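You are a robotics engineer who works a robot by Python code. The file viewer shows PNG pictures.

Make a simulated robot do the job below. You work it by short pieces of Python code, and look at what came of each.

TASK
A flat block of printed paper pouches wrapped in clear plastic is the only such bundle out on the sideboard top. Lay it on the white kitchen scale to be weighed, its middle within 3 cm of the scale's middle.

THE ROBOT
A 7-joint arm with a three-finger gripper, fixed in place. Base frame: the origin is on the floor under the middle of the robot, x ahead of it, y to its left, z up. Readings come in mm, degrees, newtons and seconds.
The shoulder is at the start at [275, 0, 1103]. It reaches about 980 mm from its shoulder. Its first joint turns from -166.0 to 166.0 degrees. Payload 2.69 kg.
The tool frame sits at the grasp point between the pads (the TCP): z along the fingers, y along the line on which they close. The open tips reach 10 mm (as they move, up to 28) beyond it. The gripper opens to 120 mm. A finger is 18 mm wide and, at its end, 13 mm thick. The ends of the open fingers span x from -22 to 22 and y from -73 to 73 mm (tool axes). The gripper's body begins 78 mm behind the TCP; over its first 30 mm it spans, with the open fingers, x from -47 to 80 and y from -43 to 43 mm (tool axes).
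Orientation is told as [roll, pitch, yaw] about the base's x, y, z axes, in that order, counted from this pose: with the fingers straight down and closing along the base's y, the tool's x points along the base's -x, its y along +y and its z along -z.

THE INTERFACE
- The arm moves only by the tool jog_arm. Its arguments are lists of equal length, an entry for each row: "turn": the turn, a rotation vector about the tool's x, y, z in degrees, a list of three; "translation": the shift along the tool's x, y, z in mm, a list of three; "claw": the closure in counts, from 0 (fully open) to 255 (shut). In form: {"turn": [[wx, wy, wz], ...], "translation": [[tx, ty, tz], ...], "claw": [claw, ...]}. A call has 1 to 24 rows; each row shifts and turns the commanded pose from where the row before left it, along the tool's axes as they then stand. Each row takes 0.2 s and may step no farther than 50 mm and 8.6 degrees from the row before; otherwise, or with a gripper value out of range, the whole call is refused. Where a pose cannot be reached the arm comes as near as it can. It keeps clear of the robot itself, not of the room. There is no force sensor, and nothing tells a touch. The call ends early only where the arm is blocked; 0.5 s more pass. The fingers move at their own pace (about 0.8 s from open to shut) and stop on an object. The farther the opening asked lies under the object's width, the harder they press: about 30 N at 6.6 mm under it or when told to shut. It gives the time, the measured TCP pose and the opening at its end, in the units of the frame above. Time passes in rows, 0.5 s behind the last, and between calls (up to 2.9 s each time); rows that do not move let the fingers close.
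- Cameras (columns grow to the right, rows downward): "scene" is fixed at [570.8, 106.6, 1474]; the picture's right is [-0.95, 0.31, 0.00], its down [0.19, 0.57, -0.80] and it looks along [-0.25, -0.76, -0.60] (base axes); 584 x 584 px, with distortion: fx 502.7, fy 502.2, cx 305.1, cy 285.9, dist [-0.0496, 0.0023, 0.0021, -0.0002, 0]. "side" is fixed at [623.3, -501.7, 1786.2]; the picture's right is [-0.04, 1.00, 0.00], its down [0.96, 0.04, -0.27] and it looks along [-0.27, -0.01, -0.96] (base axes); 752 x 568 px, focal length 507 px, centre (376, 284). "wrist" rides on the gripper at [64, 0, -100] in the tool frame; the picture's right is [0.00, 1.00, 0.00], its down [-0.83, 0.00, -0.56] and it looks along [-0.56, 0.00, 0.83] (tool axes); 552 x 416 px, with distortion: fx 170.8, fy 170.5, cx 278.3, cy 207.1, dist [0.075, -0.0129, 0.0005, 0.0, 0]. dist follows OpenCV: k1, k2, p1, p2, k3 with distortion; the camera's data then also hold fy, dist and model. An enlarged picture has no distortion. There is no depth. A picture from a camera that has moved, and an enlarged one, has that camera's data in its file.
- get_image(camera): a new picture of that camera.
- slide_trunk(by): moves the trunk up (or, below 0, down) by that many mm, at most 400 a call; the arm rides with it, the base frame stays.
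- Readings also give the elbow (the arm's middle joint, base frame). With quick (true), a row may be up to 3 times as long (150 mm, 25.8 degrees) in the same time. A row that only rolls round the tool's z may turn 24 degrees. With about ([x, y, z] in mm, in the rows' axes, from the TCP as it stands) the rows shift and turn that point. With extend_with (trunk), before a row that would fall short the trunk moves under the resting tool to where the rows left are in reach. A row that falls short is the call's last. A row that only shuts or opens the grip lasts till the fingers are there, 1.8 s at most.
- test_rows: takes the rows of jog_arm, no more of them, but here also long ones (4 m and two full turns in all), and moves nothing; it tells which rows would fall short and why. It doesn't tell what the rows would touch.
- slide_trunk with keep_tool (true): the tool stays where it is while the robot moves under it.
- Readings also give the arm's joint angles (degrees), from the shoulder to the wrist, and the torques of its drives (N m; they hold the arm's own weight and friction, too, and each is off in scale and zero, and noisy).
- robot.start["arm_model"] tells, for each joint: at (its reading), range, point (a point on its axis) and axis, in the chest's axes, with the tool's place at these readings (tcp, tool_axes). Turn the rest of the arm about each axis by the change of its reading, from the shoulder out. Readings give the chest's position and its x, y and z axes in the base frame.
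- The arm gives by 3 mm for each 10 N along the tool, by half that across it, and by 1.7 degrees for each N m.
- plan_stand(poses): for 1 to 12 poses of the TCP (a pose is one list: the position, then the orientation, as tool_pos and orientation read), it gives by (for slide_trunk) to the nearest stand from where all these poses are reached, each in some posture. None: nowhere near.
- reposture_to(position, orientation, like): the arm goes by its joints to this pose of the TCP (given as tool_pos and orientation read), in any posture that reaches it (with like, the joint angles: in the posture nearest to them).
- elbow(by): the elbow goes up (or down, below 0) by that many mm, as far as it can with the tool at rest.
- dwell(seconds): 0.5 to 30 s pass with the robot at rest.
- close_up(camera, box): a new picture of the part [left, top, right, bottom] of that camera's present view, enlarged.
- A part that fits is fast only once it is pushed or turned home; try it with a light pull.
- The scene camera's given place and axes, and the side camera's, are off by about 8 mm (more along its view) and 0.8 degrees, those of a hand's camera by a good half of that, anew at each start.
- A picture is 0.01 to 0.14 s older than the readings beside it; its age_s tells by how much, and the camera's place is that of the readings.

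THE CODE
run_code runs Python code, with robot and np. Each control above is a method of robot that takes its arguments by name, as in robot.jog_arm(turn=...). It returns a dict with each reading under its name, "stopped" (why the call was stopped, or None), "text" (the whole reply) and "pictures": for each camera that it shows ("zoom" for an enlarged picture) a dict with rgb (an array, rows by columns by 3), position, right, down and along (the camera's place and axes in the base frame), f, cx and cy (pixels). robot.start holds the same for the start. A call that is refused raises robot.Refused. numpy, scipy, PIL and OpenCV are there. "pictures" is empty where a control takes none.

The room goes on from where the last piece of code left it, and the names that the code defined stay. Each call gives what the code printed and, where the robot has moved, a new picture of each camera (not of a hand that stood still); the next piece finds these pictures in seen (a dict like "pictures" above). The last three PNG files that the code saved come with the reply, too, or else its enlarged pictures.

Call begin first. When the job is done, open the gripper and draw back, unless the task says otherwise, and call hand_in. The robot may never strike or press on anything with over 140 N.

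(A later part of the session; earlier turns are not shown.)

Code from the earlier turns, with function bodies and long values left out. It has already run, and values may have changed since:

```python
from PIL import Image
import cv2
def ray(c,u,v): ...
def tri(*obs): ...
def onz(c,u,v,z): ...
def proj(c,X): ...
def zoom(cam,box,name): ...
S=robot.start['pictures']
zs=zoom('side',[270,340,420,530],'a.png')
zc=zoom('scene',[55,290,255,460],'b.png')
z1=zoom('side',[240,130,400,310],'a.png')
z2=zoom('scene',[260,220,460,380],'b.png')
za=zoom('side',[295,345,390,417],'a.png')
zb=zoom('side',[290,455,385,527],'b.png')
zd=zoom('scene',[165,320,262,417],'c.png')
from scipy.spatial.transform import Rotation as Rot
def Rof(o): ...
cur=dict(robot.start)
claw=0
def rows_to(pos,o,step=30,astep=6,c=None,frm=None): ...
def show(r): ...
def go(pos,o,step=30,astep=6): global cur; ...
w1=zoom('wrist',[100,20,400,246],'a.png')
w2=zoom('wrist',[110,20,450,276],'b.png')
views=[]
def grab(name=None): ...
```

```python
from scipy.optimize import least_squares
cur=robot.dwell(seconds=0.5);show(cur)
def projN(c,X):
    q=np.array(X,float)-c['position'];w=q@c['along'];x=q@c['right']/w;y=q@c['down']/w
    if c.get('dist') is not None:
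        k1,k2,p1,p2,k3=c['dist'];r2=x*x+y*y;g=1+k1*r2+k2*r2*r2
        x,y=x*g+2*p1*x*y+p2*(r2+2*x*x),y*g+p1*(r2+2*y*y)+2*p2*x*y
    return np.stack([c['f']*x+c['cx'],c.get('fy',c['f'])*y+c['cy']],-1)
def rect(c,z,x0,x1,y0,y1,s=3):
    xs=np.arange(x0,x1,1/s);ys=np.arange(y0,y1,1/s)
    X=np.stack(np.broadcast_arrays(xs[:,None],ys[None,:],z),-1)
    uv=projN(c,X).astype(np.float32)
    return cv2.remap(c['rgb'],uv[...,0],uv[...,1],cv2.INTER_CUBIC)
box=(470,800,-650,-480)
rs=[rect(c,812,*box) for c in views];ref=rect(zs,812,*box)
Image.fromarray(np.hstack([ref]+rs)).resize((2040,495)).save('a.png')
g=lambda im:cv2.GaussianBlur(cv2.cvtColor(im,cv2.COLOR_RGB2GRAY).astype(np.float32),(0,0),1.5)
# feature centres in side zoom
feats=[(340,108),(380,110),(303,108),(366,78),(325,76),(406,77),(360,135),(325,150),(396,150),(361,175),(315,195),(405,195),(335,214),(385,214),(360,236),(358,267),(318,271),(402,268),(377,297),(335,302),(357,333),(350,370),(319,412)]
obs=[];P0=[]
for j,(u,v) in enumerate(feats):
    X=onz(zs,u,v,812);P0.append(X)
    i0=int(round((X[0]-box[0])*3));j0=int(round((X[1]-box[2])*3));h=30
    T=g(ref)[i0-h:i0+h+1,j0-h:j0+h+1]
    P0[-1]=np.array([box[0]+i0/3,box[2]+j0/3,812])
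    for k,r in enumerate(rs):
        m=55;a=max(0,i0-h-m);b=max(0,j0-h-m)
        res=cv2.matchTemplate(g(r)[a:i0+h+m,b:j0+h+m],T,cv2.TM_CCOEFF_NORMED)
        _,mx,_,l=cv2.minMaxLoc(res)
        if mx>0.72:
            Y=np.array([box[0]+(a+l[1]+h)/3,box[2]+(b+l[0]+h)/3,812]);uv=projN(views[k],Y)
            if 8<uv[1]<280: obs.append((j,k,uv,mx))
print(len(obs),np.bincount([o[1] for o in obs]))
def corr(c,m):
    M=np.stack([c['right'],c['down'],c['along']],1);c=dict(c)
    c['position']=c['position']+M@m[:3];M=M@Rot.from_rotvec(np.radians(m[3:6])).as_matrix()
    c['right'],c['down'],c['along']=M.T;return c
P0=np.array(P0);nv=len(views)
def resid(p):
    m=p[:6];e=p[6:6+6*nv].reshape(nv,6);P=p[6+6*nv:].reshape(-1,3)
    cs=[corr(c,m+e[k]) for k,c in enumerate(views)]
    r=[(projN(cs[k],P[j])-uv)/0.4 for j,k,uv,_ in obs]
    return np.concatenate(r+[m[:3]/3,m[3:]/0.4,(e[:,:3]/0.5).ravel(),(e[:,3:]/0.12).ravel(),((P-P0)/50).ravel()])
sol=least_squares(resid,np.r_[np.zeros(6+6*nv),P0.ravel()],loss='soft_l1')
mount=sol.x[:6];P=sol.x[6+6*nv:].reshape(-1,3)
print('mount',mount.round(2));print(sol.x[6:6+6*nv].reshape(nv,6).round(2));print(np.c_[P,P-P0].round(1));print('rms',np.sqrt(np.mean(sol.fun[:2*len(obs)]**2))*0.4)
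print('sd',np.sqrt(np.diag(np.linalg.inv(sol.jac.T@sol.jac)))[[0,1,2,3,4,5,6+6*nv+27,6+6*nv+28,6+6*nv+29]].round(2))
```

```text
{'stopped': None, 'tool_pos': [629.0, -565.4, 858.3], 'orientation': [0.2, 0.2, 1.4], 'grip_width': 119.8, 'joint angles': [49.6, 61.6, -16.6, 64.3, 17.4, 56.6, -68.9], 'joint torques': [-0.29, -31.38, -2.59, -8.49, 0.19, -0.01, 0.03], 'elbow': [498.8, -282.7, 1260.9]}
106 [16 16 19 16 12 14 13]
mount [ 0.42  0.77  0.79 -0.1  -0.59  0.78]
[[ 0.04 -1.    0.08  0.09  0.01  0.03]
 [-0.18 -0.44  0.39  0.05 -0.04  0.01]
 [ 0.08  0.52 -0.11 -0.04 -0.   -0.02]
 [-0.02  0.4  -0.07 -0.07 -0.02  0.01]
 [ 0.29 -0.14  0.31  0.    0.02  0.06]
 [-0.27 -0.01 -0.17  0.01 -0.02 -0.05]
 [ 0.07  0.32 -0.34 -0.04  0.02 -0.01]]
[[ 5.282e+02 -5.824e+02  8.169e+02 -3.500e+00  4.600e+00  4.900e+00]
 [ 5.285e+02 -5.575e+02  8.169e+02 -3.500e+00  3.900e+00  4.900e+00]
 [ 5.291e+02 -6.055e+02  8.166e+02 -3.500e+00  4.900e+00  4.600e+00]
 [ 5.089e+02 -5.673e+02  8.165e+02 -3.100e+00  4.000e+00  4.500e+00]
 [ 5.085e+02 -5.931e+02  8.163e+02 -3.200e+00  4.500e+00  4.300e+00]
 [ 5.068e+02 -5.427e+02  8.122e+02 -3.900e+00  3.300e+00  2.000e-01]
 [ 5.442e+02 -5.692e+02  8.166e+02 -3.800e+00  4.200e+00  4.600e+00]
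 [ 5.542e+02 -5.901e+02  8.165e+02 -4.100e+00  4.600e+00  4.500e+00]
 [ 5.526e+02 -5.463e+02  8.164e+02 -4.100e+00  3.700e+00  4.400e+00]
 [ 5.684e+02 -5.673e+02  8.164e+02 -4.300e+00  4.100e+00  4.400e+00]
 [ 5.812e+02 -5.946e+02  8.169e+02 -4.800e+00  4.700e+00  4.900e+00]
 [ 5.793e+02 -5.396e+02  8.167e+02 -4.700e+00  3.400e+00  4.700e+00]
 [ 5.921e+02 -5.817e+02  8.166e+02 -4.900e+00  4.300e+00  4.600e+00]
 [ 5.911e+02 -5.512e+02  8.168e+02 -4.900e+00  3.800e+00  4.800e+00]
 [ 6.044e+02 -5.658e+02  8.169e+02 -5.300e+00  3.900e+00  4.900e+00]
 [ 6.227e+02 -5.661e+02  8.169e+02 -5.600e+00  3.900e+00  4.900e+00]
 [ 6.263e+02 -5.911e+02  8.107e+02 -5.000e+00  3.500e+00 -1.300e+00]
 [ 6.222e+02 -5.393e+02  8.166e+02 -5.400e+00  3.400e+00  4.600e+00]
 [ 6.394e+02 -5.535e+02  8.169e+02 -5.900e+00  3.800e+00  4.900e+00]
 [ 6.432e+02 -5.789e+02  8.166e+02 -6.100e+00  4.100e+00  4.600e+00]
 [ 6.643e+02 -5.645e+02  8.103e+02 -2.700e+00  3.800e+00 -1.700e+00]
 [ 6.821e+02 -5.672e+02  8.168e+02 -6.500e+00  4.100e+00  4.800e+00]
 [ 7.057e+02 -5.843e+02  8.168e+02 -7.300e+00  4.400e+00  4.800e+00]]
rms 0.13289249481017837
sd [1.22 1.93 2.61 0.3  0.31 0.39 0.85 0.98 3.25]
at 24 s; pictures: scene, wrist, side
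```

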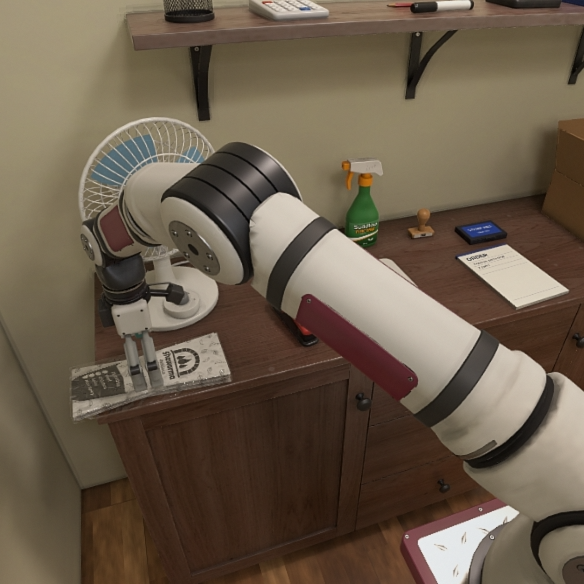

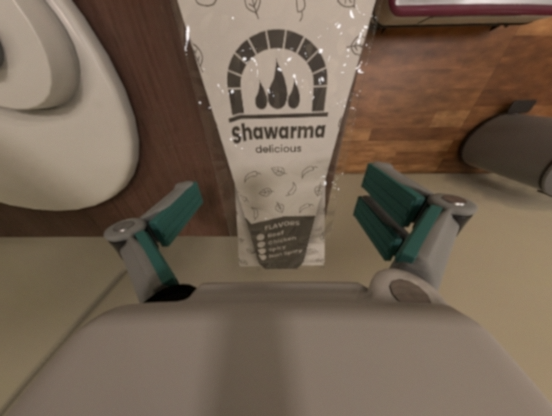

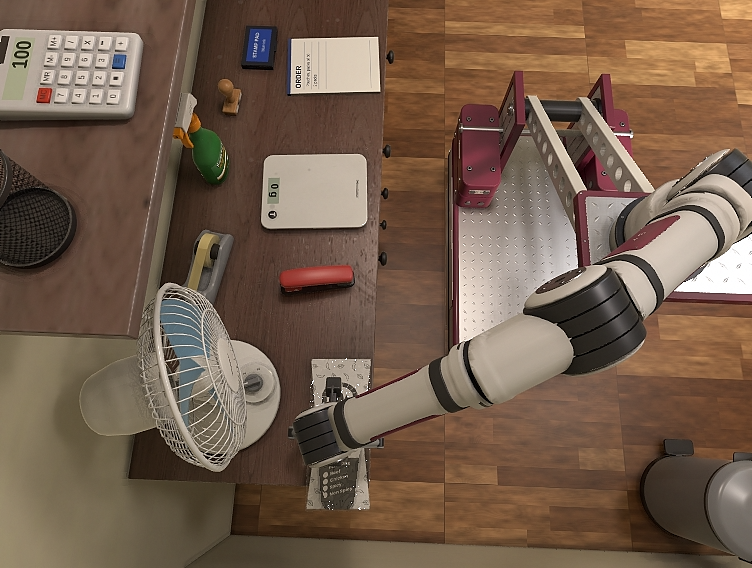

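```python
good=[j for j in range(len(P)) if abs(P[j,2]-816.7)<1]
def rs_(m):
    c=corr(zs,m);return np.concatenate([((projN(c,P[good])-projN(zs,P0[good]))/0.5).ravel(),m[:3]/6,m[3:]/0.6])
ms=least_squares(rs_,np.zeros(6)).x;print('side corr',ms.round(2),np.abs(rs_(ms)[:-6]).max()*.5)
A=corr(za,ms);B=corr(zb,ms)
cs=np.array([onz(A,131,103,817),onz(A,600,103,817),onz(B,632,442,817),onz(B,123,442,817)]);print(cs)
ctr=cs.mean(0);d=(cs[2]+cs[3]-cs[0]-cs[1])/2
print('centre',ctr,'yaw',np.degrees(np.arctan2(d[1],d[0])),'len',np.linalg.norm(d),'w',np.linalg.norm(cs[0]-cs[1]),np.linalg.norm(cs[2]-cs[3]))
print('scale',[onz(corr(z1,ms),u,v,815) for u,v in [(198,78),(523,75),(525,306),(190,310)]])
c=corr(views[-1],mount);R=Rof(cur['orientation']);t=np.array(cur['tool_pos'])
for u,v in [(194,182),(203,202),(368.5,163),(361.5,184),(359.5,196),(353.5,214.5)]:
    p,dd=ray(c,u-.25,v-.25);p=R.T@(p-t);dd=R.T@dd
    print((p+dd*(10-p[2])/dd[2]).round(1),(p+dd*(np.sign(dd[1])*60-p[1])/dd[1]).round(1))
im=rect(c,817,*box,s=3).copy()
for a,b in zip(cs,np.roll(cs,1,0)):
    for q in np.linspace(a,b,30): cv2.circle(im,(int((q[1]-box[2])*3),int((q[0]-box[0])*3)),1,(255,0,0),-1)
im2=rect(corr(views[5],mount),817,*box,s=3).copy()
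for a,b in zip(cs,np.roll(cs,1,0)):
    for q in np.linspace(a,b,30): cv2.circle(im2,(int((q[1]-box[2])*3),int((q[0]-box[0])*3)),1,(255,0,0),-1)
Image.fromarray(np.hstack([im,im2])).save('d.png')
zz=zoom('wrist',[140,130,440,290],'e.png')
```

```text
side corr [-3.000e-01  1.080e+00  1.511e+01  1.300e-01  1.900e-01 -1.000e-02] 0.39265184383168616
[[ 496.1 -624.9  817. ]
 [ 492.  -513.2  817. ]
 [ 757.  -504.5  817. ]
 [ 761.  -616.4  817. ]]
centre [ 626.525 -564.75   817.   ] yaw 1.8591083759461813 len 265.08953676069524 w 111.77522086759652 111.9714695804248
scale [array([  70.8, -756.9,  815. ]), array([  60.2, -539.2,  815. ]), array([ 226.7, -531.1,  815. ]), array([ 237.6, -745.8,  815. ])]
[ 11.8 -58.7  10. ] [ 10.7 -60.   12.4]
[ -4.4 -56.9  10. ] [ -8.1 -60.   16. ]
[23.7 57.2 10. ] [21.8 60.  15.3]
[ 8.9 56.8 10. ] [ 5.9 60.  16.2]
[-0.7 57.8 10. ] [-3.  60.  14.1]
[-17.3  57.4  10. ] [-20.9  60.   14.9]
at 24 s; pictures: d.png, e.png
```

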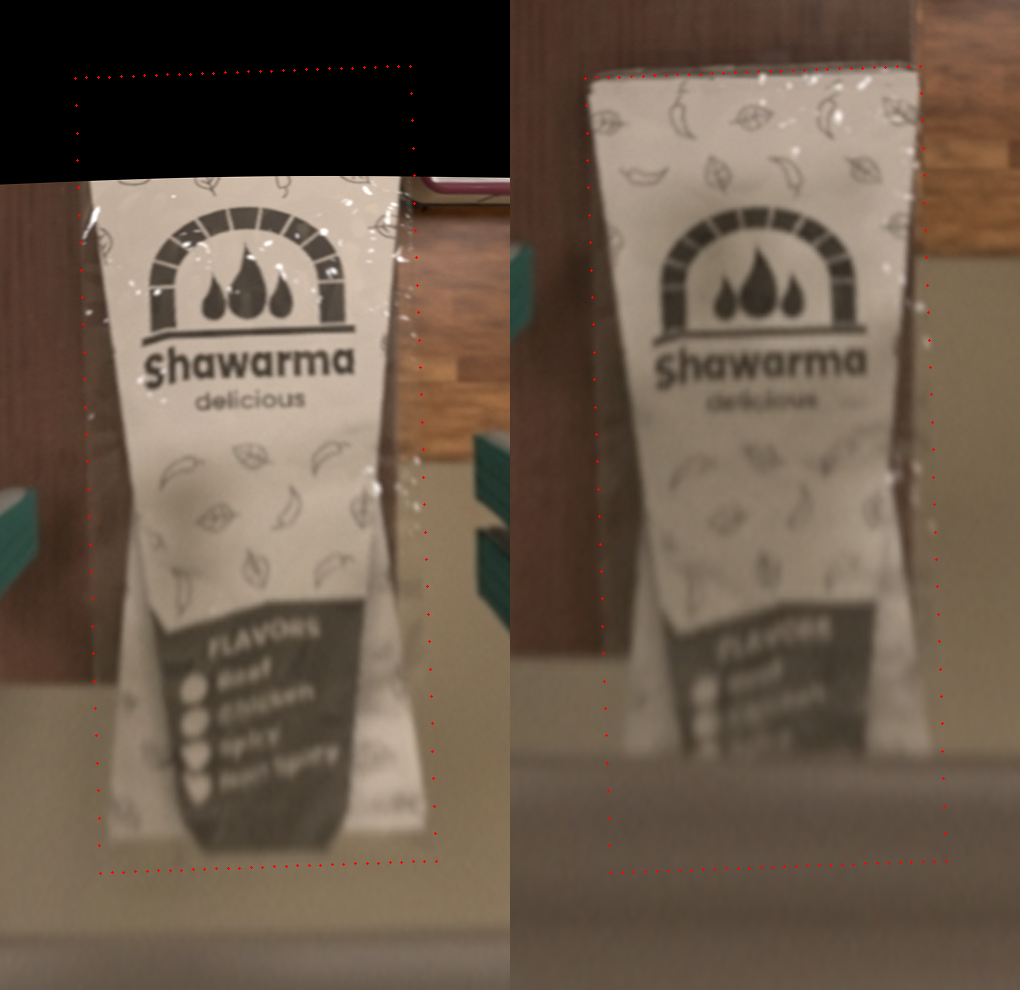

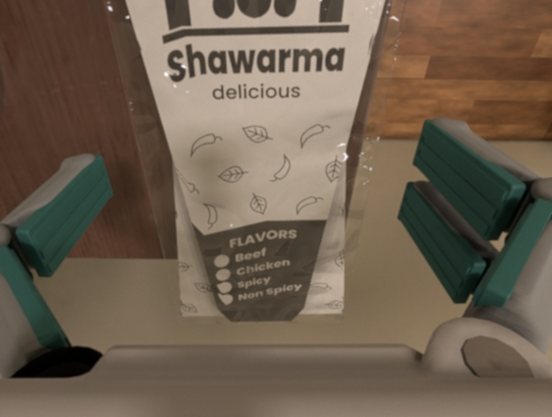

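```python
def settle():
    global cur
    cur=robot.dwell(seconds=0.6);show(cur)
def rs2(m):
    c=corr(zc,m)
    pts=[onz(corr(zs,ms),u,v,816.7) for u,v in[(301,199),(419,196),(318,402),(318,463),(452,58)]]
    return np.concatenate([((projN(c,np.array(pts))-np.array([(341,218),(367,296),(151,281),(91,294),(513,285)]))/1.5).ravel(),m[:3]/6,m[3:]/0.6])
mc=least_squares(rs2,np.zeros(6)).x;print(mc.round(2),rs2(mc).round(1))
for z in(817,805,800,797,794):print(z,proj(corr(zd,mc),[494,-514,z]))
go([626.5,-564.8,839],[0,0,1.9],step=10);settle()
c=corr(grab(),mount)
zz=zoom('wrist',[160,120,400,260],'a.png');zzc=corr(zz,mount)
im=Image.fromarray(zz['rgb']).resize((zz['rgb'].shape[1]*2,zz['rgb'].shape[0]*2),Image.BICUBIC);im=np.array(im)
for a,b in zip(cs,np.roll(cs,1,0)):
    for q in np.linspace(a,b,30):
        u,v=projN(zzc,q);cv2.circle(im,(int(u*2+.5),int(v*2+.5)),1,(255,0,0),-1)
Image.fromarray(im).save('a.png')
zoom('scene',[90,320,210,430],'b.png');
```

```text
[-3.81  2.27 13.1   0.02  0.97 -0.09] [ 1.4 -0.1 -1.3  0.7  0.2 -0.9  1.1  0.8 -1.3 -0.6 -0.6  0.4  2.2  0.
  1.6 -0.1]
817 [391.8 318.5]
805 [395.1 347. ]
800 [396.4 358.7]
797 [397.2 365.7]
794 [398.  372.6]
{'stopped': None, 'tool_pos': [627.5, -563.9, 840.4], 'orientation': [-0.3, 0.0, 1.9], 'grip_width': 119.8, 'joint angles': [49.8, 62.5, -16.0, 65.8, 17.6, 53.6, -69.8], 'joint torques': [-0.48, -31.8, -2.64, -8.32, 0.19, -0.01, 0.04], 'elbow': [500.2, -287.2, 1252.3]}
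{'stopped': None, 'tool_pos': [627.5, -563.9, 840.6], 'orientation': [-0.3, 0.0, 1.9], 'grip_width': 119.8, 'joint angles': [49.8, 62.5, -16.0, 65.7, 17.6, 53.6, -69.8], 'joint torques': [-0.23, -31.42, -2.54, -8.41, 0.2, -0.04, 0.02], 'elbow': [500.2, -287.2, 1252.3]}
at 25 s; pictures: scene, wrist, side, a.png, b.png
```

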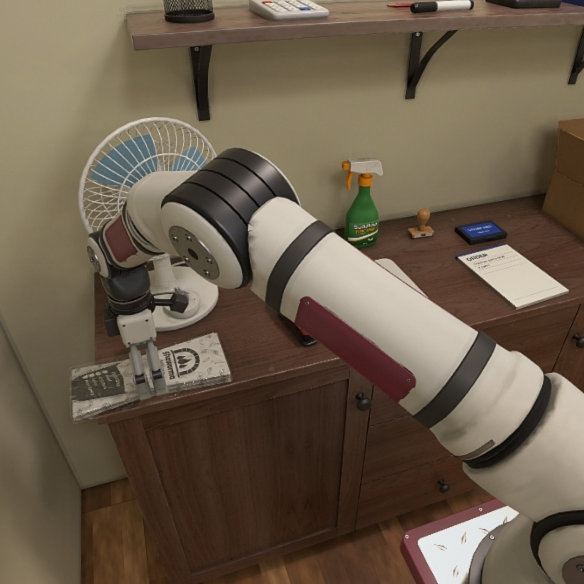

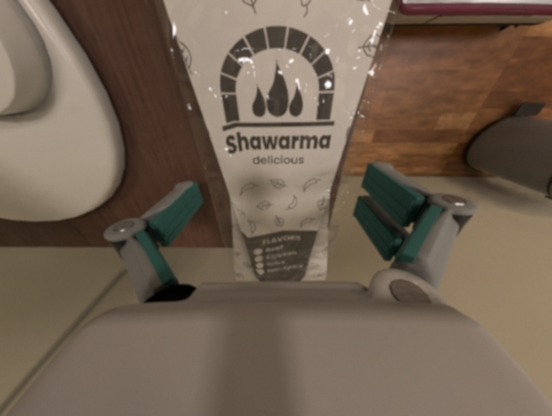

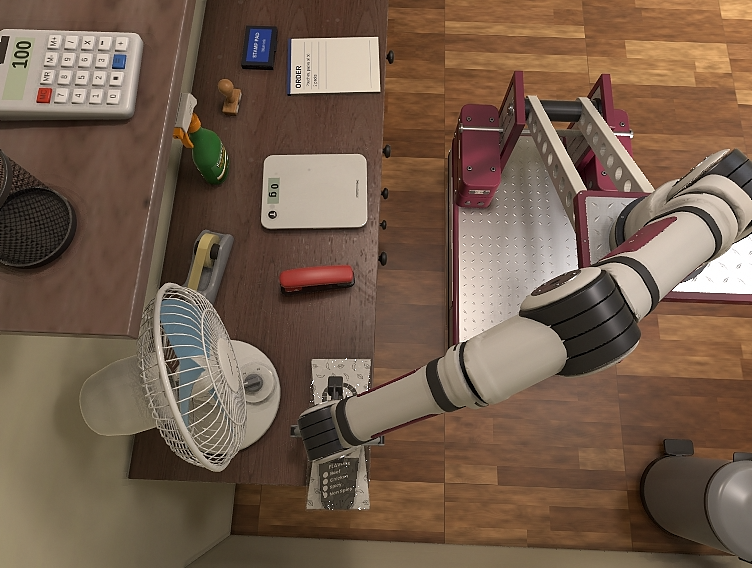

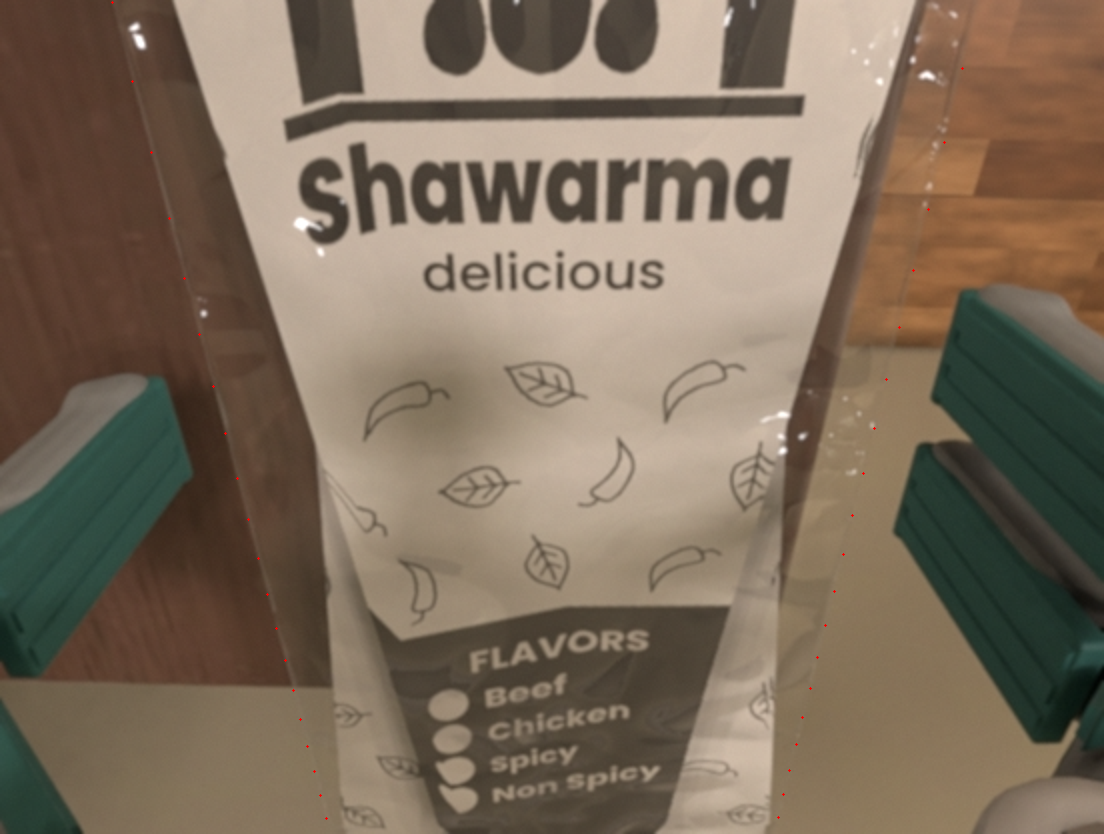

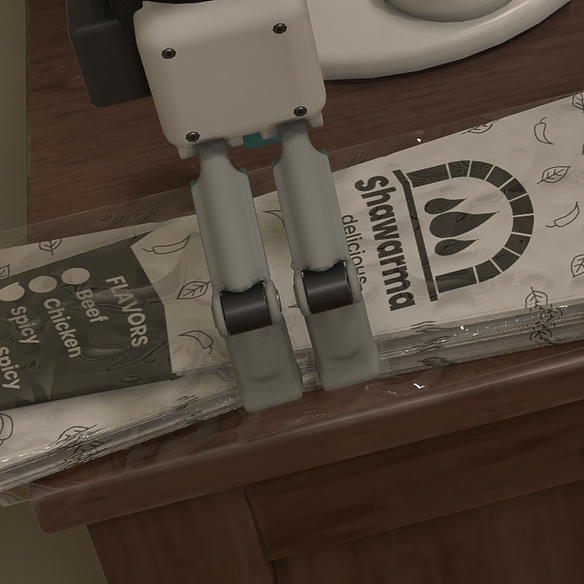

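```python
def rel(d,n=4,c=None):
    global cur
    R=Rof(cur['orientation']);t=(R.T@np.array(d,float)/n).tolist()
    cur=robot.jog_arm(turn=[[0,0,0]]*n,translation=[t]*n,claw=[claw if c is None else c]*n);show(cur)
def look(name):
    zz=zoom('wrist',[160,120,400,260],name);zzc=corr(zz,mount)
    im=np.array(Image.fromarray(zz['rgb']).resize((zz['rgb'].shape[1]*2,zz['rgb'].shape[0]*2),Image.BICUBIC))
    for a,b in zip(cs,np.roll(cs,1,0)):
        for q in np.linspace(a,b,30):
            u,v=projN(zzc,q);cv2.circle(im,(int(u*2+.5),int(v*2+.5)),1,(255,0,0),-1)
    Image.fromarray(im).save(name)
rel([0,-0.5,-12],4);settle();look('a.png')
zoom('scene',[90,330,210,440],'b.png');
```

```text
{'stopped': None, 'tool_pos': [627.9, -566.8, 829.0], 'orientation': [-0.3, 0.0, 1.9], 'grip_width': 119.8, 'joint angles': [50.1, 63.8, -15.8, 65.1, 17.7, 52.9, -69.9], 'joint torques': [-0.41, -31.92, -2.51, -7.99, 0.16, -0.1, -0.01], 'elbow': [503.2, -288.7, 1242.4]}
{'stopped': None, 'tool_pos': [627.5, -566.7, 829.0], 'orientation': [-0.3, 0.0, 1.9], 'grip_width': 119.8, 'joint angles': [50.1, 63.8, -15.8, 65.2, 17.7, 52.8, -69.9], 'joint torques': [-0.26, -31.62, -2.5, -8.24, 0.19, -0.03, 0.03], 'elbow': [503.2, -288.7, 1242.4]}
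at 27 s; pictures: scene, wrist, side, a.png, b.png
```

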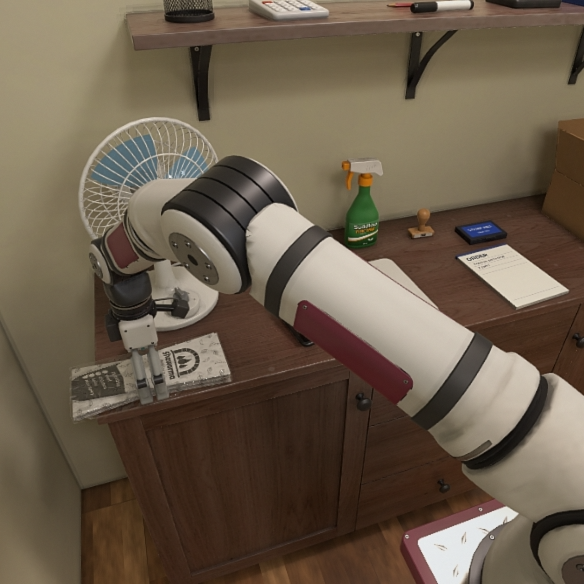

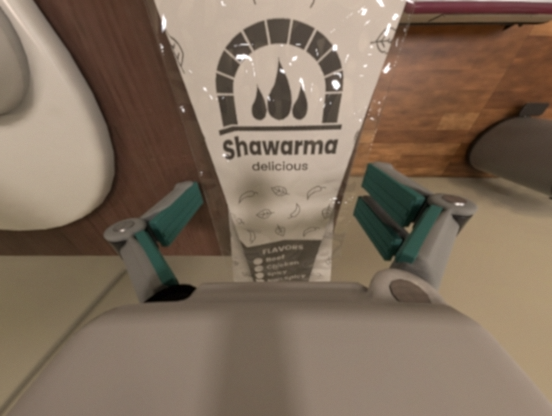

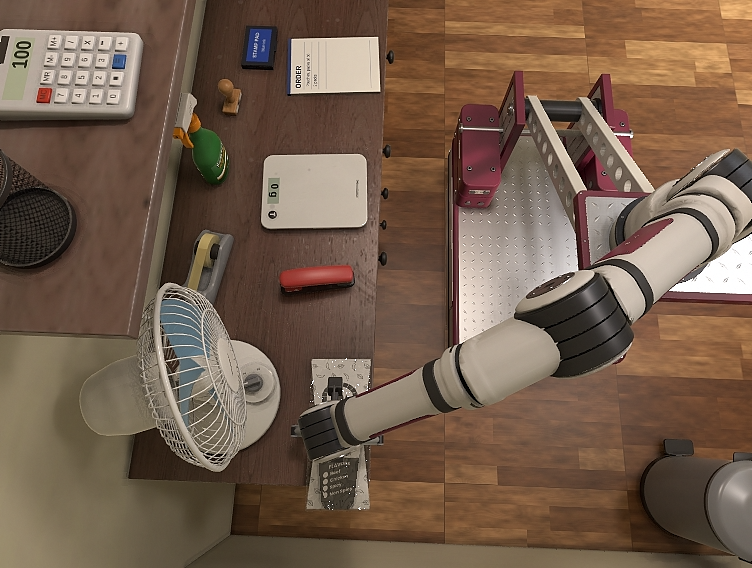

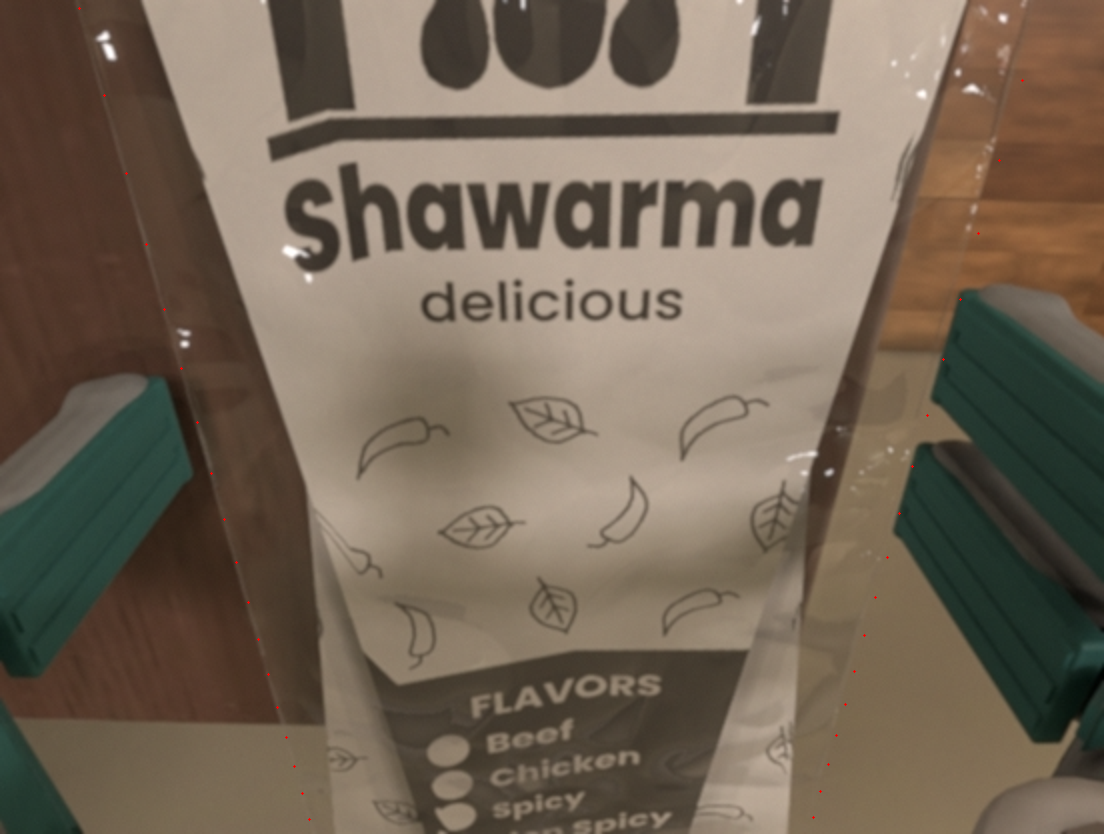

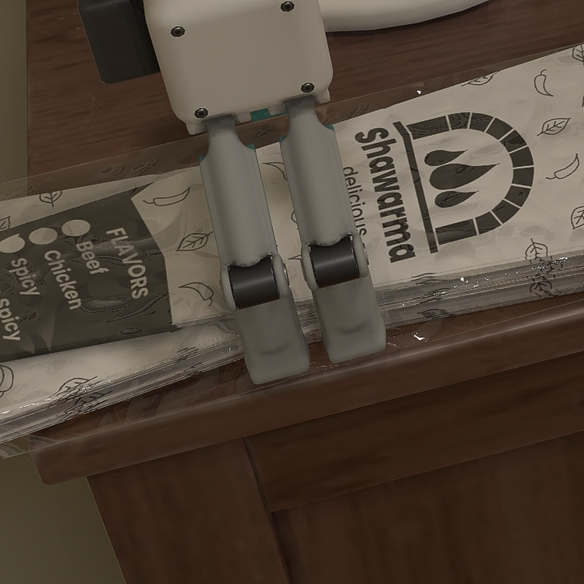

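```python
rel([0,1.0,-12],5);settle();look('a.png')
zoom('scene',[90,330,210,440],'b.png');
```

```text
{'stopped': None, 'tool_pos': [627.0, -564.5, 816.3], 'orientation': [-0.3, 0.0, 1.9], 'grip_width': 119.8, 'joint angles': [50.1, 64.8, -15.5, 65.3, 17.7, 51.8, -69.9], 'joint torques': [-0.42, -32.23, -2.51, -7.94, 0.22, -0.07, 0.04], 'elbow': [505.3, -292.2, 1236.0]}
{'stopped': None, 'tool_pos': [627.0, -564.6, 816.5], 'orientation': [-0.3, 0.0, 1.9], 'grip_width': 119.8, 'joint angles': [50.1, 64.7, -15.5, 65.3, 17.7, 51.8, -69.9], 'joint torques': [-0.29, -31.7, -2.47, -8.21, 0.22, -0.05, 0.03], 'elbow': [500.6, -292.3, 1241.5]}
at 29 s; pictures: scene, wrist, side, a.png, b.png
```

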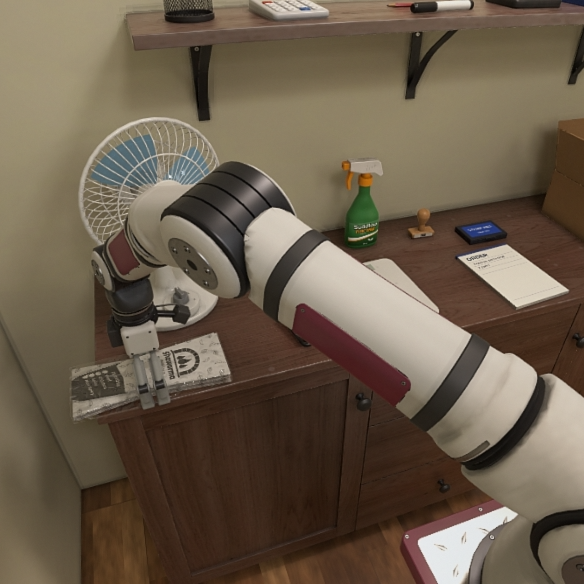

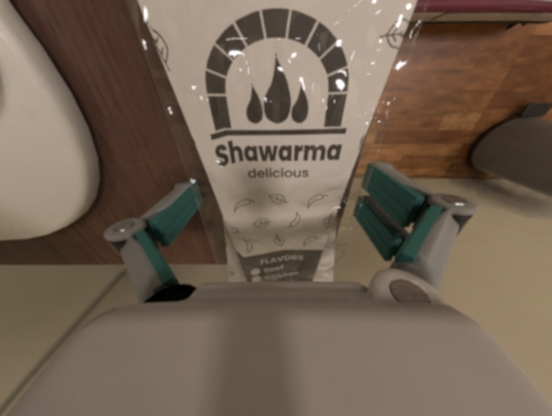

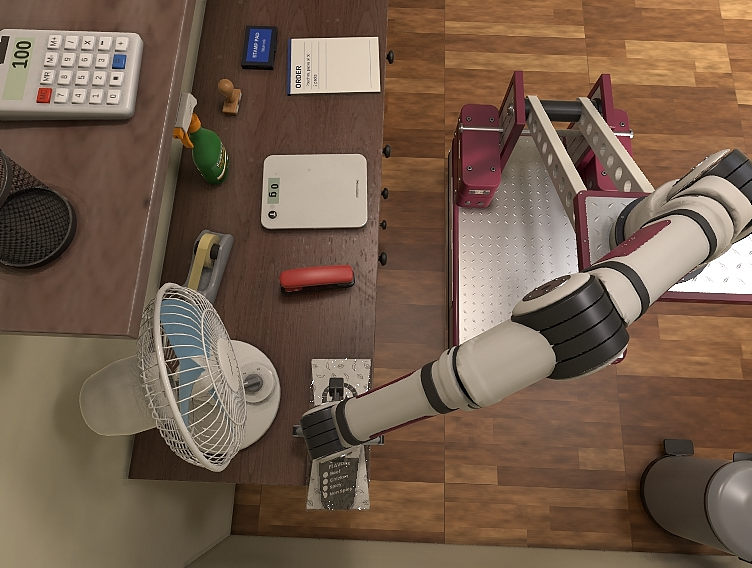

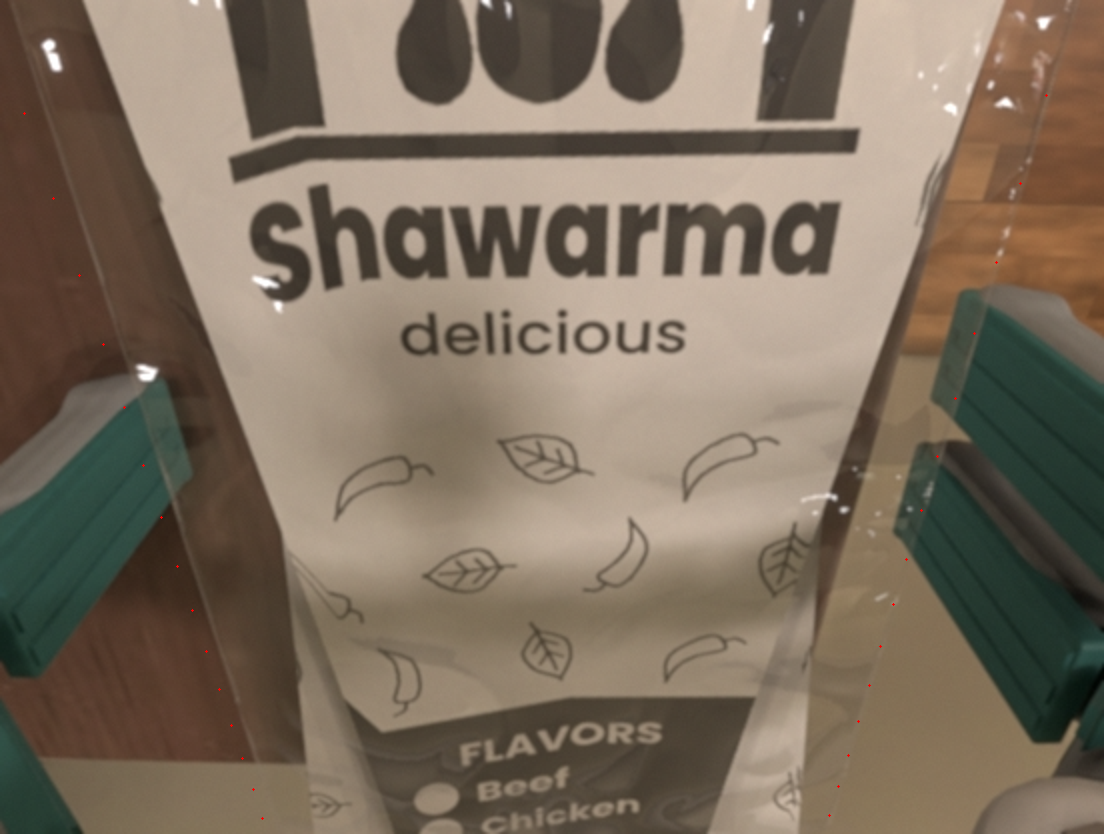

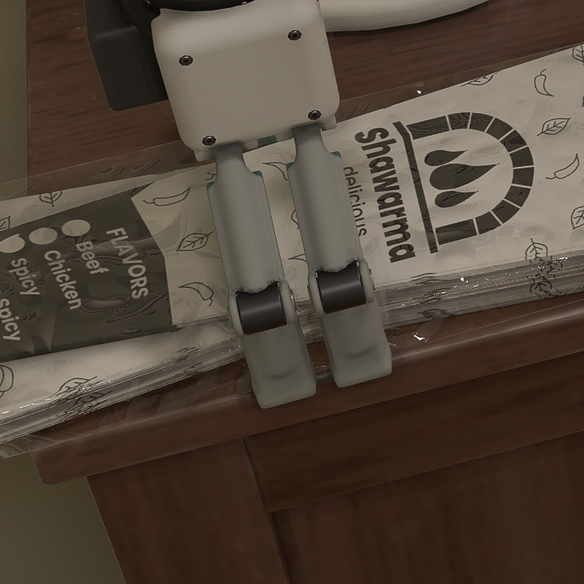

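```python
for cl in(15,28,42):
    claw=cl;rel([0,0,0],3)
settle();look('a.png')
zoom('scene',[90,330,210,440],'b.png');
```

```text
{'stopped': None, 'tool_pos': [626.6, -565.6, 815.5], 'orientation': [-0.3, 0.0, 1.9], 'grip_width': 112.8, 'joint angles': [50.2, 64.9, -15.5, 65.1, 17.7, 52.0, -69.9], 'joint torques': [-0.48, -31.84, -2.58, -8.08, 0.21, -0.06, 0.04], 'elbow': [501.5, -290.9, 1239.7]}
{'stopped': None, 'tool_pos': [626.6, -565.3, 815.5], 'orientation': [-0.3, 0.1, 1.9], 'grip_width': 112.0, 'joint angles': [50.2, 64.9, -15.5, 65.1, 17.7, 52.0, -69.8], 'joint torques': [-0.63, -31.01, -2.84, -7.43, 0.0, -0.33, -0.02], 'elbow': [505.3, -291.1, 1237.1]}
{'stopped': None, 'tool_pos': [625.8, -564.6, 814.8], 'orientation': [-0.2, 0.1, 2.4], 'grip_width': 112.0, 'joint angles': [50.2, 64.8, -15.4, 65.2, 17.6, 51.9, -70.3], 'joint torques': [-0.48, -30.39, -2.79, -7.95, 0.06, -0.07, 0.13], 'elbow': [505.0, -288.4, 1237.4]}
{'stopped': None, 'tool_pos': [625.7, -564.7, 814.8], 'orientation': [-0.2, 0.0, 2.4], 'grip_width': 112.0, 'joint angles': [50.2, 64.8, -15.4, 65.2, 17.6, 51.9, -70.2], 'joint torques': [-0.97, -30.57, -3.07, -7.84, -0.11, -0.08, 0.17], 'elbow': [505.0, -288.4, 1237.4]}
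at 33 s; pictures: scene, wrist, side, a.png, b.png
```

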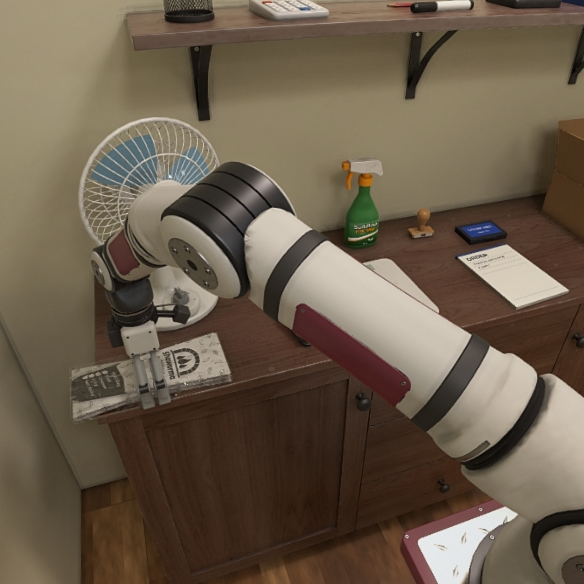

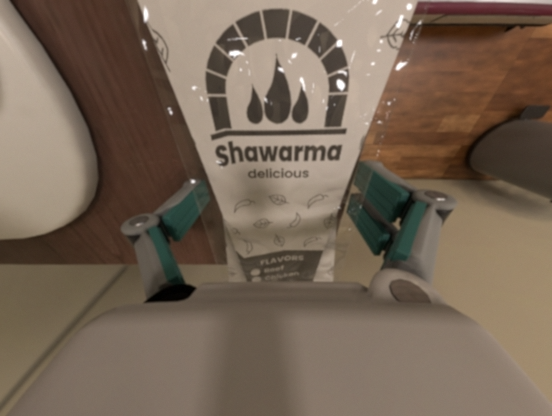

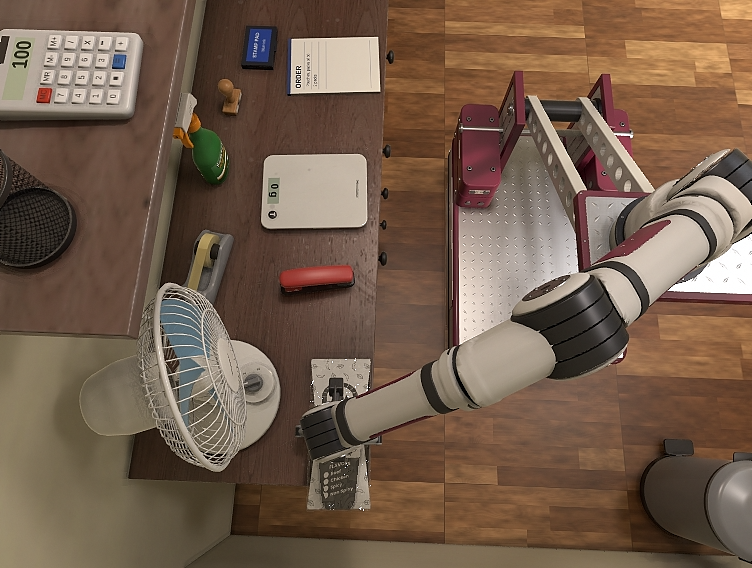

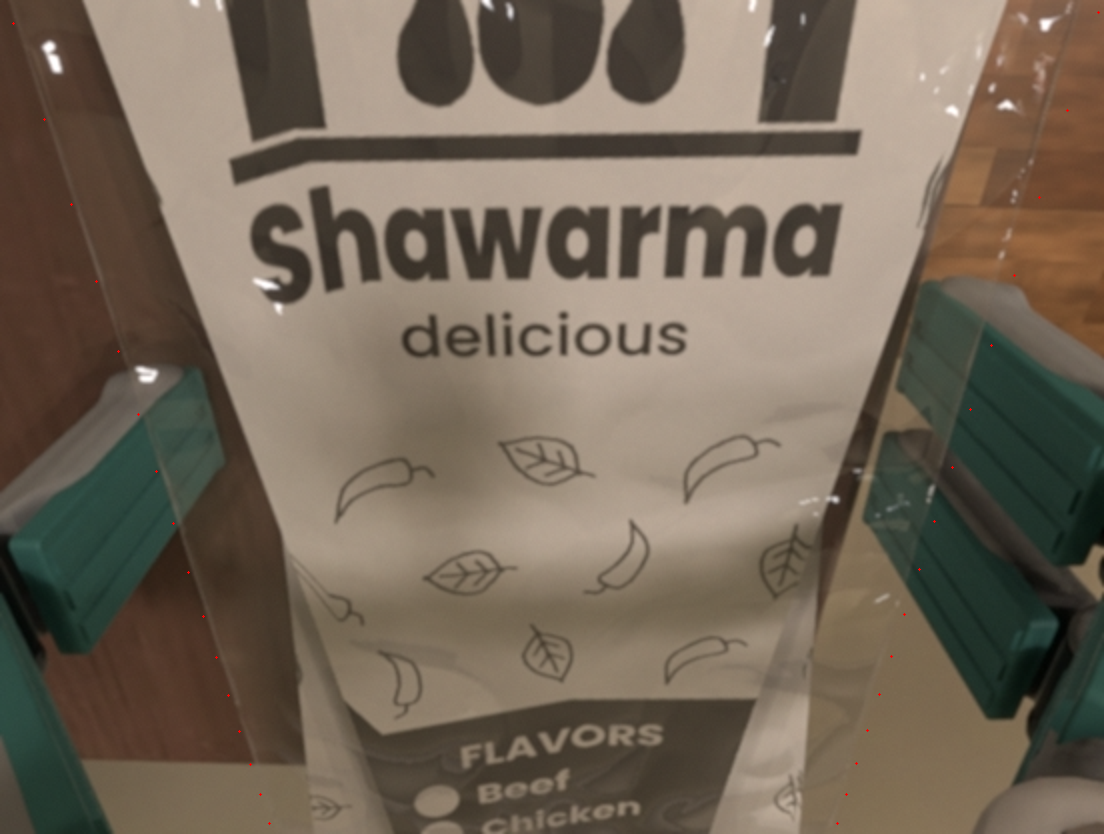

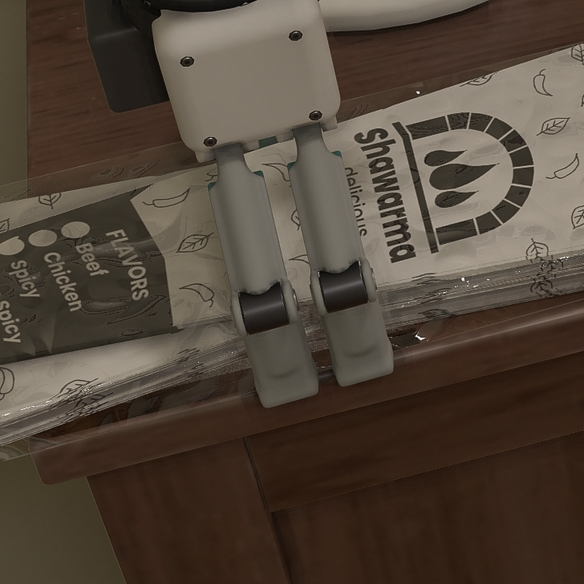

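```python
grasp=dict(cur)
rel([0,0,20],5);settle();look('a.png')
zoom('scene',[55,290,255,460],'b.png');
```

```text
{'stopped': None, 'tool_pos': [626.5, -564.8, 836.6], 'orientation': [-0.2, 0.1, 2.4], 'grip_width': 112.0, 'joint angles': [50.0, 62.9, -15.7, 65.5, 17.1, 53.5, -70.0], 'joint torques': [-0.45, -32.39, -2.75, -9.42, 0.13, 0.0, 0.07], 'elbow': [503.6, -287.4, 1250.3]}
{'stopped': None, 'tool_pos': [626.5, -564.9, 836.4], 'orientation': [-0.2, 0.1, 2.4], 'grip_width': 112.0, 'joint angles': [50.0, 62.9, -15.7, 65.5, 17.1, 53.5, -70.0], 'joint torques': [-0.3, -33.21, -2.72, -9.01, 0.21, -0.05, 0.03], 'elbow': [503.6, -287.4, 1250.3]}
at 35 s; pictures: scene, wrist, side, a.png, b.png
```

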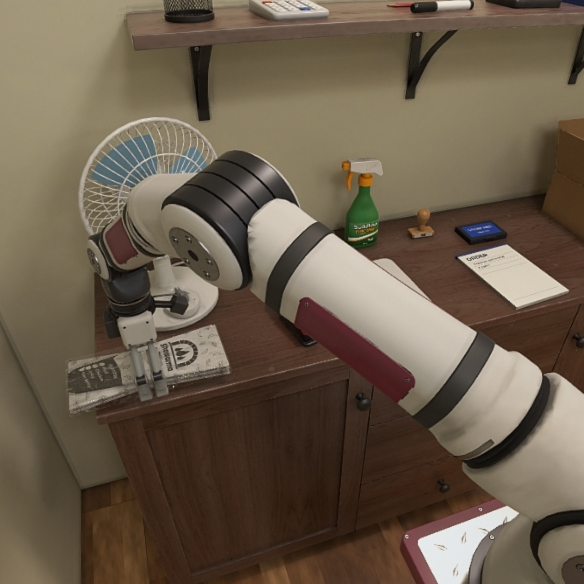

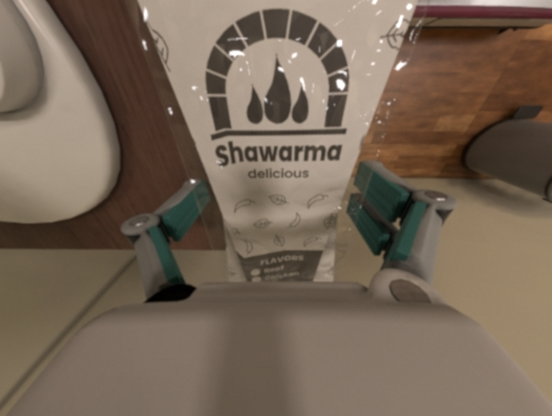

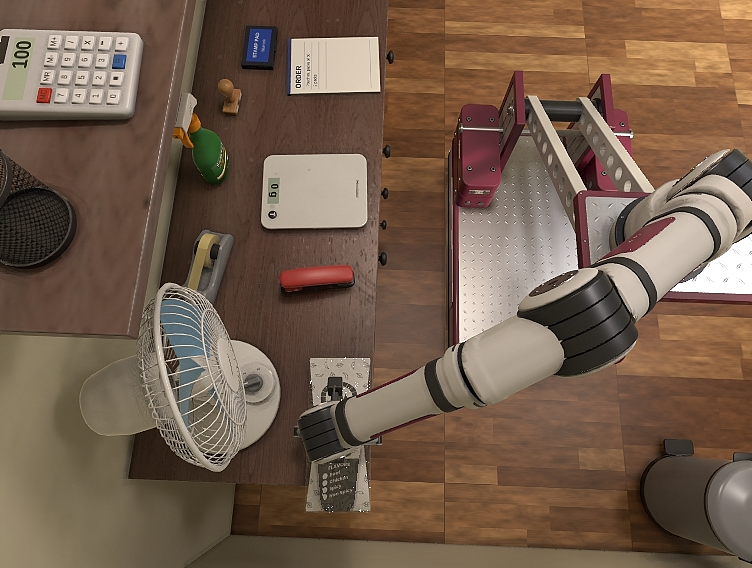

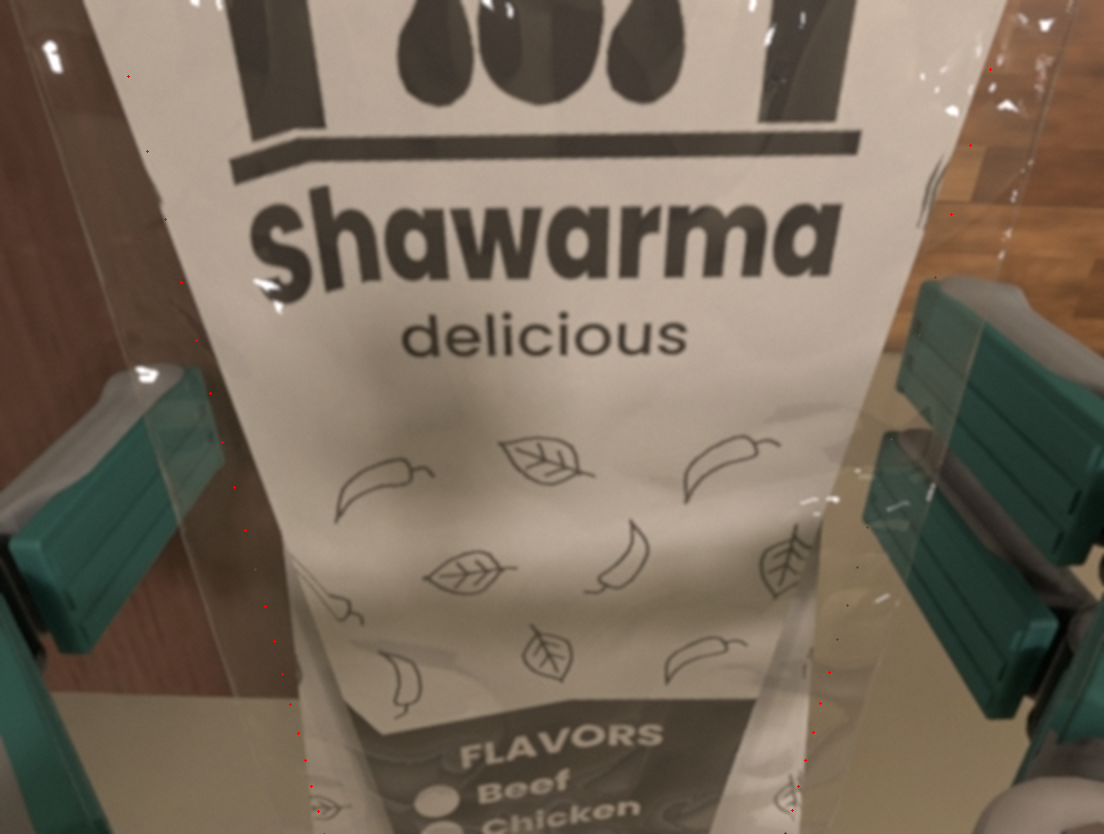

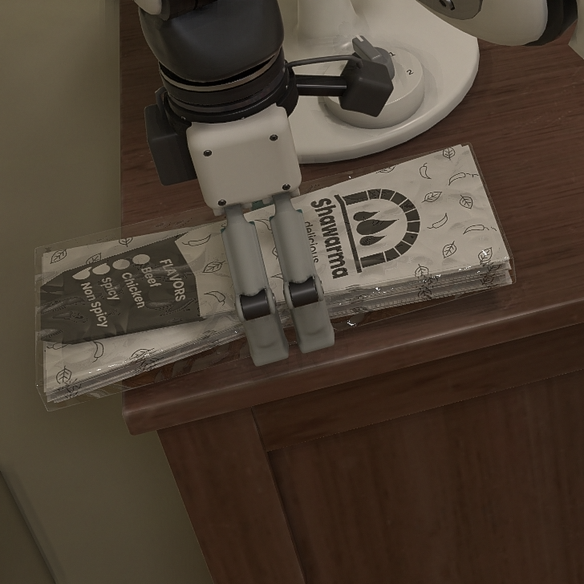

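```python
w1c,w2c,z1c,z2c=corr(w1,mount),corr(w2,mount),corr(z1,ms),corr(z2,mc)
print('spot',tri((w1c,171.5,179.5),(w2c,237,165)),tri((z1c,341,126),(z2c,397,243)),tri((w1c,171.5,179.5),(w2c,237,165),(z1c,341,126),(z2c,397,243)))
print('spot2',tri((w1c,74.5,199.5),(w2c,126.5,187.5)))
print('disp',tri((w1c,60,216),(w2c,108,205.5)),tri((w1c,92,213.5),(w2c,143.5,203)))
print('H',tri((w1c,329,214.5),(w2c,403.5,203)),tri((z1c,493,162),(z2c,436,335)))
print('T',tri((w2c,162.5,313),(z1c,226,266)))
for z in (806,812):
    print(z,'side',np.mean([onz(z1c,u,v,z) for u,v in [(198,78),(523,75),(525,306),(190,310)]],0))
    print('w2',[onz(w2c,u,v,z) for u,v in [(56,103),(459,68),(402,326),(146,341)]])
print('stapler',tri((z1c,255,468),(z2c,58,250)),tri((z1c,476,452),(z2c,148,378)),onz(z1c,470,427,845))
sd=corr(S['side'],ms);print('pad',onz(sd,289,95,803),onz(sd,380,92,803))
zoom('scene',[315,250,450,345],'a.png');
```

```text
spot (array([  96.2, -661.2,  807.1]), [0.1, 0.1]) (array([ 101.9, -657.7,  818.5]), [2.6, 2.6]) (array([  96.9, -660.4,  812.3]), [2.0, 1.4, 4.1, 3.6])
spot2 (array([ 108.6, -733. ,  804.5]), [0.4, 0.4])
disp (array([ 119.7, -748.8,  803.8]), [0.6, 0.6]) (array([ 118.1, -724.3,  805.1]), [0.6, 0.6])
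H (array([ 119. , -556.4,  811.2]), [0.3, 0.3]) (array([ 123.9, -555.9,  817.5]), [2.5, 2.5])
T (array([ 203.9, -727.9,  810.8]), [1.4, 1.4])
806 side [ 144.375 -644.575  806.   ]
w2 [array([  64. , -758.1,  806. ]), array([  51.6, -541.5,  806. ]), array([ 224.2, -531. ,  806. ]), array([ 237.7, -753.1,  806. ])]
812 side [ 147.375 -643.675  812.   ]
w2 [array([  64.1, -754.4,  812. ]), array([  52. , -544.5,  812. ]), array([ 219.3, -534.4,  812. ]), array([ 232.4, -749.6,  812. ])]
stapler (array([ 351.5, -687.9,  849.6]), [0.1, 0.1]) (array([ 331.6, -556.4,  836.5]), [1.0, 1.0]) [ 319.4 -560.4  845. ]
pad [ -86.8 -718.2  803. ] [-102.4 -516.2  803. ]
at 35 s; pictures: a.png
```

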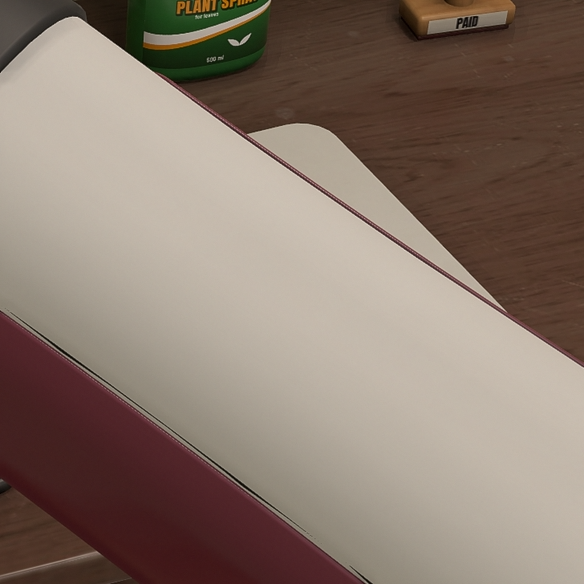

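```python
o=[-0.2,0.05,2.4]
go([626,-562,915],o,step=15)
go([250,-580,915],o,step=22)
go([143,-642,915],o,step=15)
go([143,-642,852],o,step=12);settle()
zoom('side',[230,100,410,310],'a.png');zoom('scene',[290,210,470,360],'b.png');
```

```text
{'stopped': None, 'tool_pos': [626.1, -562.1, 913.7], 'orientation': [-0.2, 0.1, 2.4], 'grip_width': 112.0, 'joint angles': [49.5, 55.9, -16.4, 66.2, 15.4, 59.7, -69.2], 'joint torques': [0.15, -31.8, -2.71, -9.81, 0.17, 0.0, 0.07], 'elbow': [489.7, -268.9, 1294.6]}
{'stopped': None, 'tool_pos': [249.9, -577.1, 915.2], 'orientation': [-0.3, 0.1, 1.9], 'grip_width': 112.0, 'joint angles': [81.9, 44.2, -16.0, 90.3, 15.2, 47.4, -105.8], 'joint torques': [-0.69, -27.39, -2.62, -8.39, 0.1, -0.15, 0.06], 'elbow': [305.8, -298.9, 1359.4]}
{'stopped': None, 'tool_pos': [142.4, -642.9, 912.3], 'orientation': [0.0, -0.1, 2.6], 'grip_width': 112.0, 'joint angles': [93.3, 54.9, -15.9, 68.1, 15.4, 58.9, -113.1], 'joint torques': [-0.61, -32.32, -2.48, -9.25, 0.2, -0.08, -0.01], 'elbow': [246.8, -341.7, 1296.0]}
{'stopped': None, 'tool_pos': [145.7, -640.6, 852.0], 'orientation': [0.0, -0.1, 2.6], 'grip_width': 112.0, 'joint angles': [93.8, 59.6, -14.6, 69.1, 15.9, 53.1, -113.5], 'joint torques': [0.33, -33.2, -2.6, -8.95, 0.21, -0.07, 0.0], 'elbow': [241.6, -355.7, 1268.6]}
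{'stopped': None, 'tool_pos': [145.2, -641.6, 852.4], 'orientation': [-0.1, 0.0, 2.6], 'grip_width': 112.0, 'joint angles': [93.8, 59.6, -14.6, 69.2, 15.9, 53.1, -113.5], 'joint torques': [-0.31, -32.57, -2.56, -9.03, 0.14, -0.04, 0.04], 'elbow': [241.6, -355.7, 1268.6]}
at 45 s; pictures: scene, wrist, side, a.png, b.png
```

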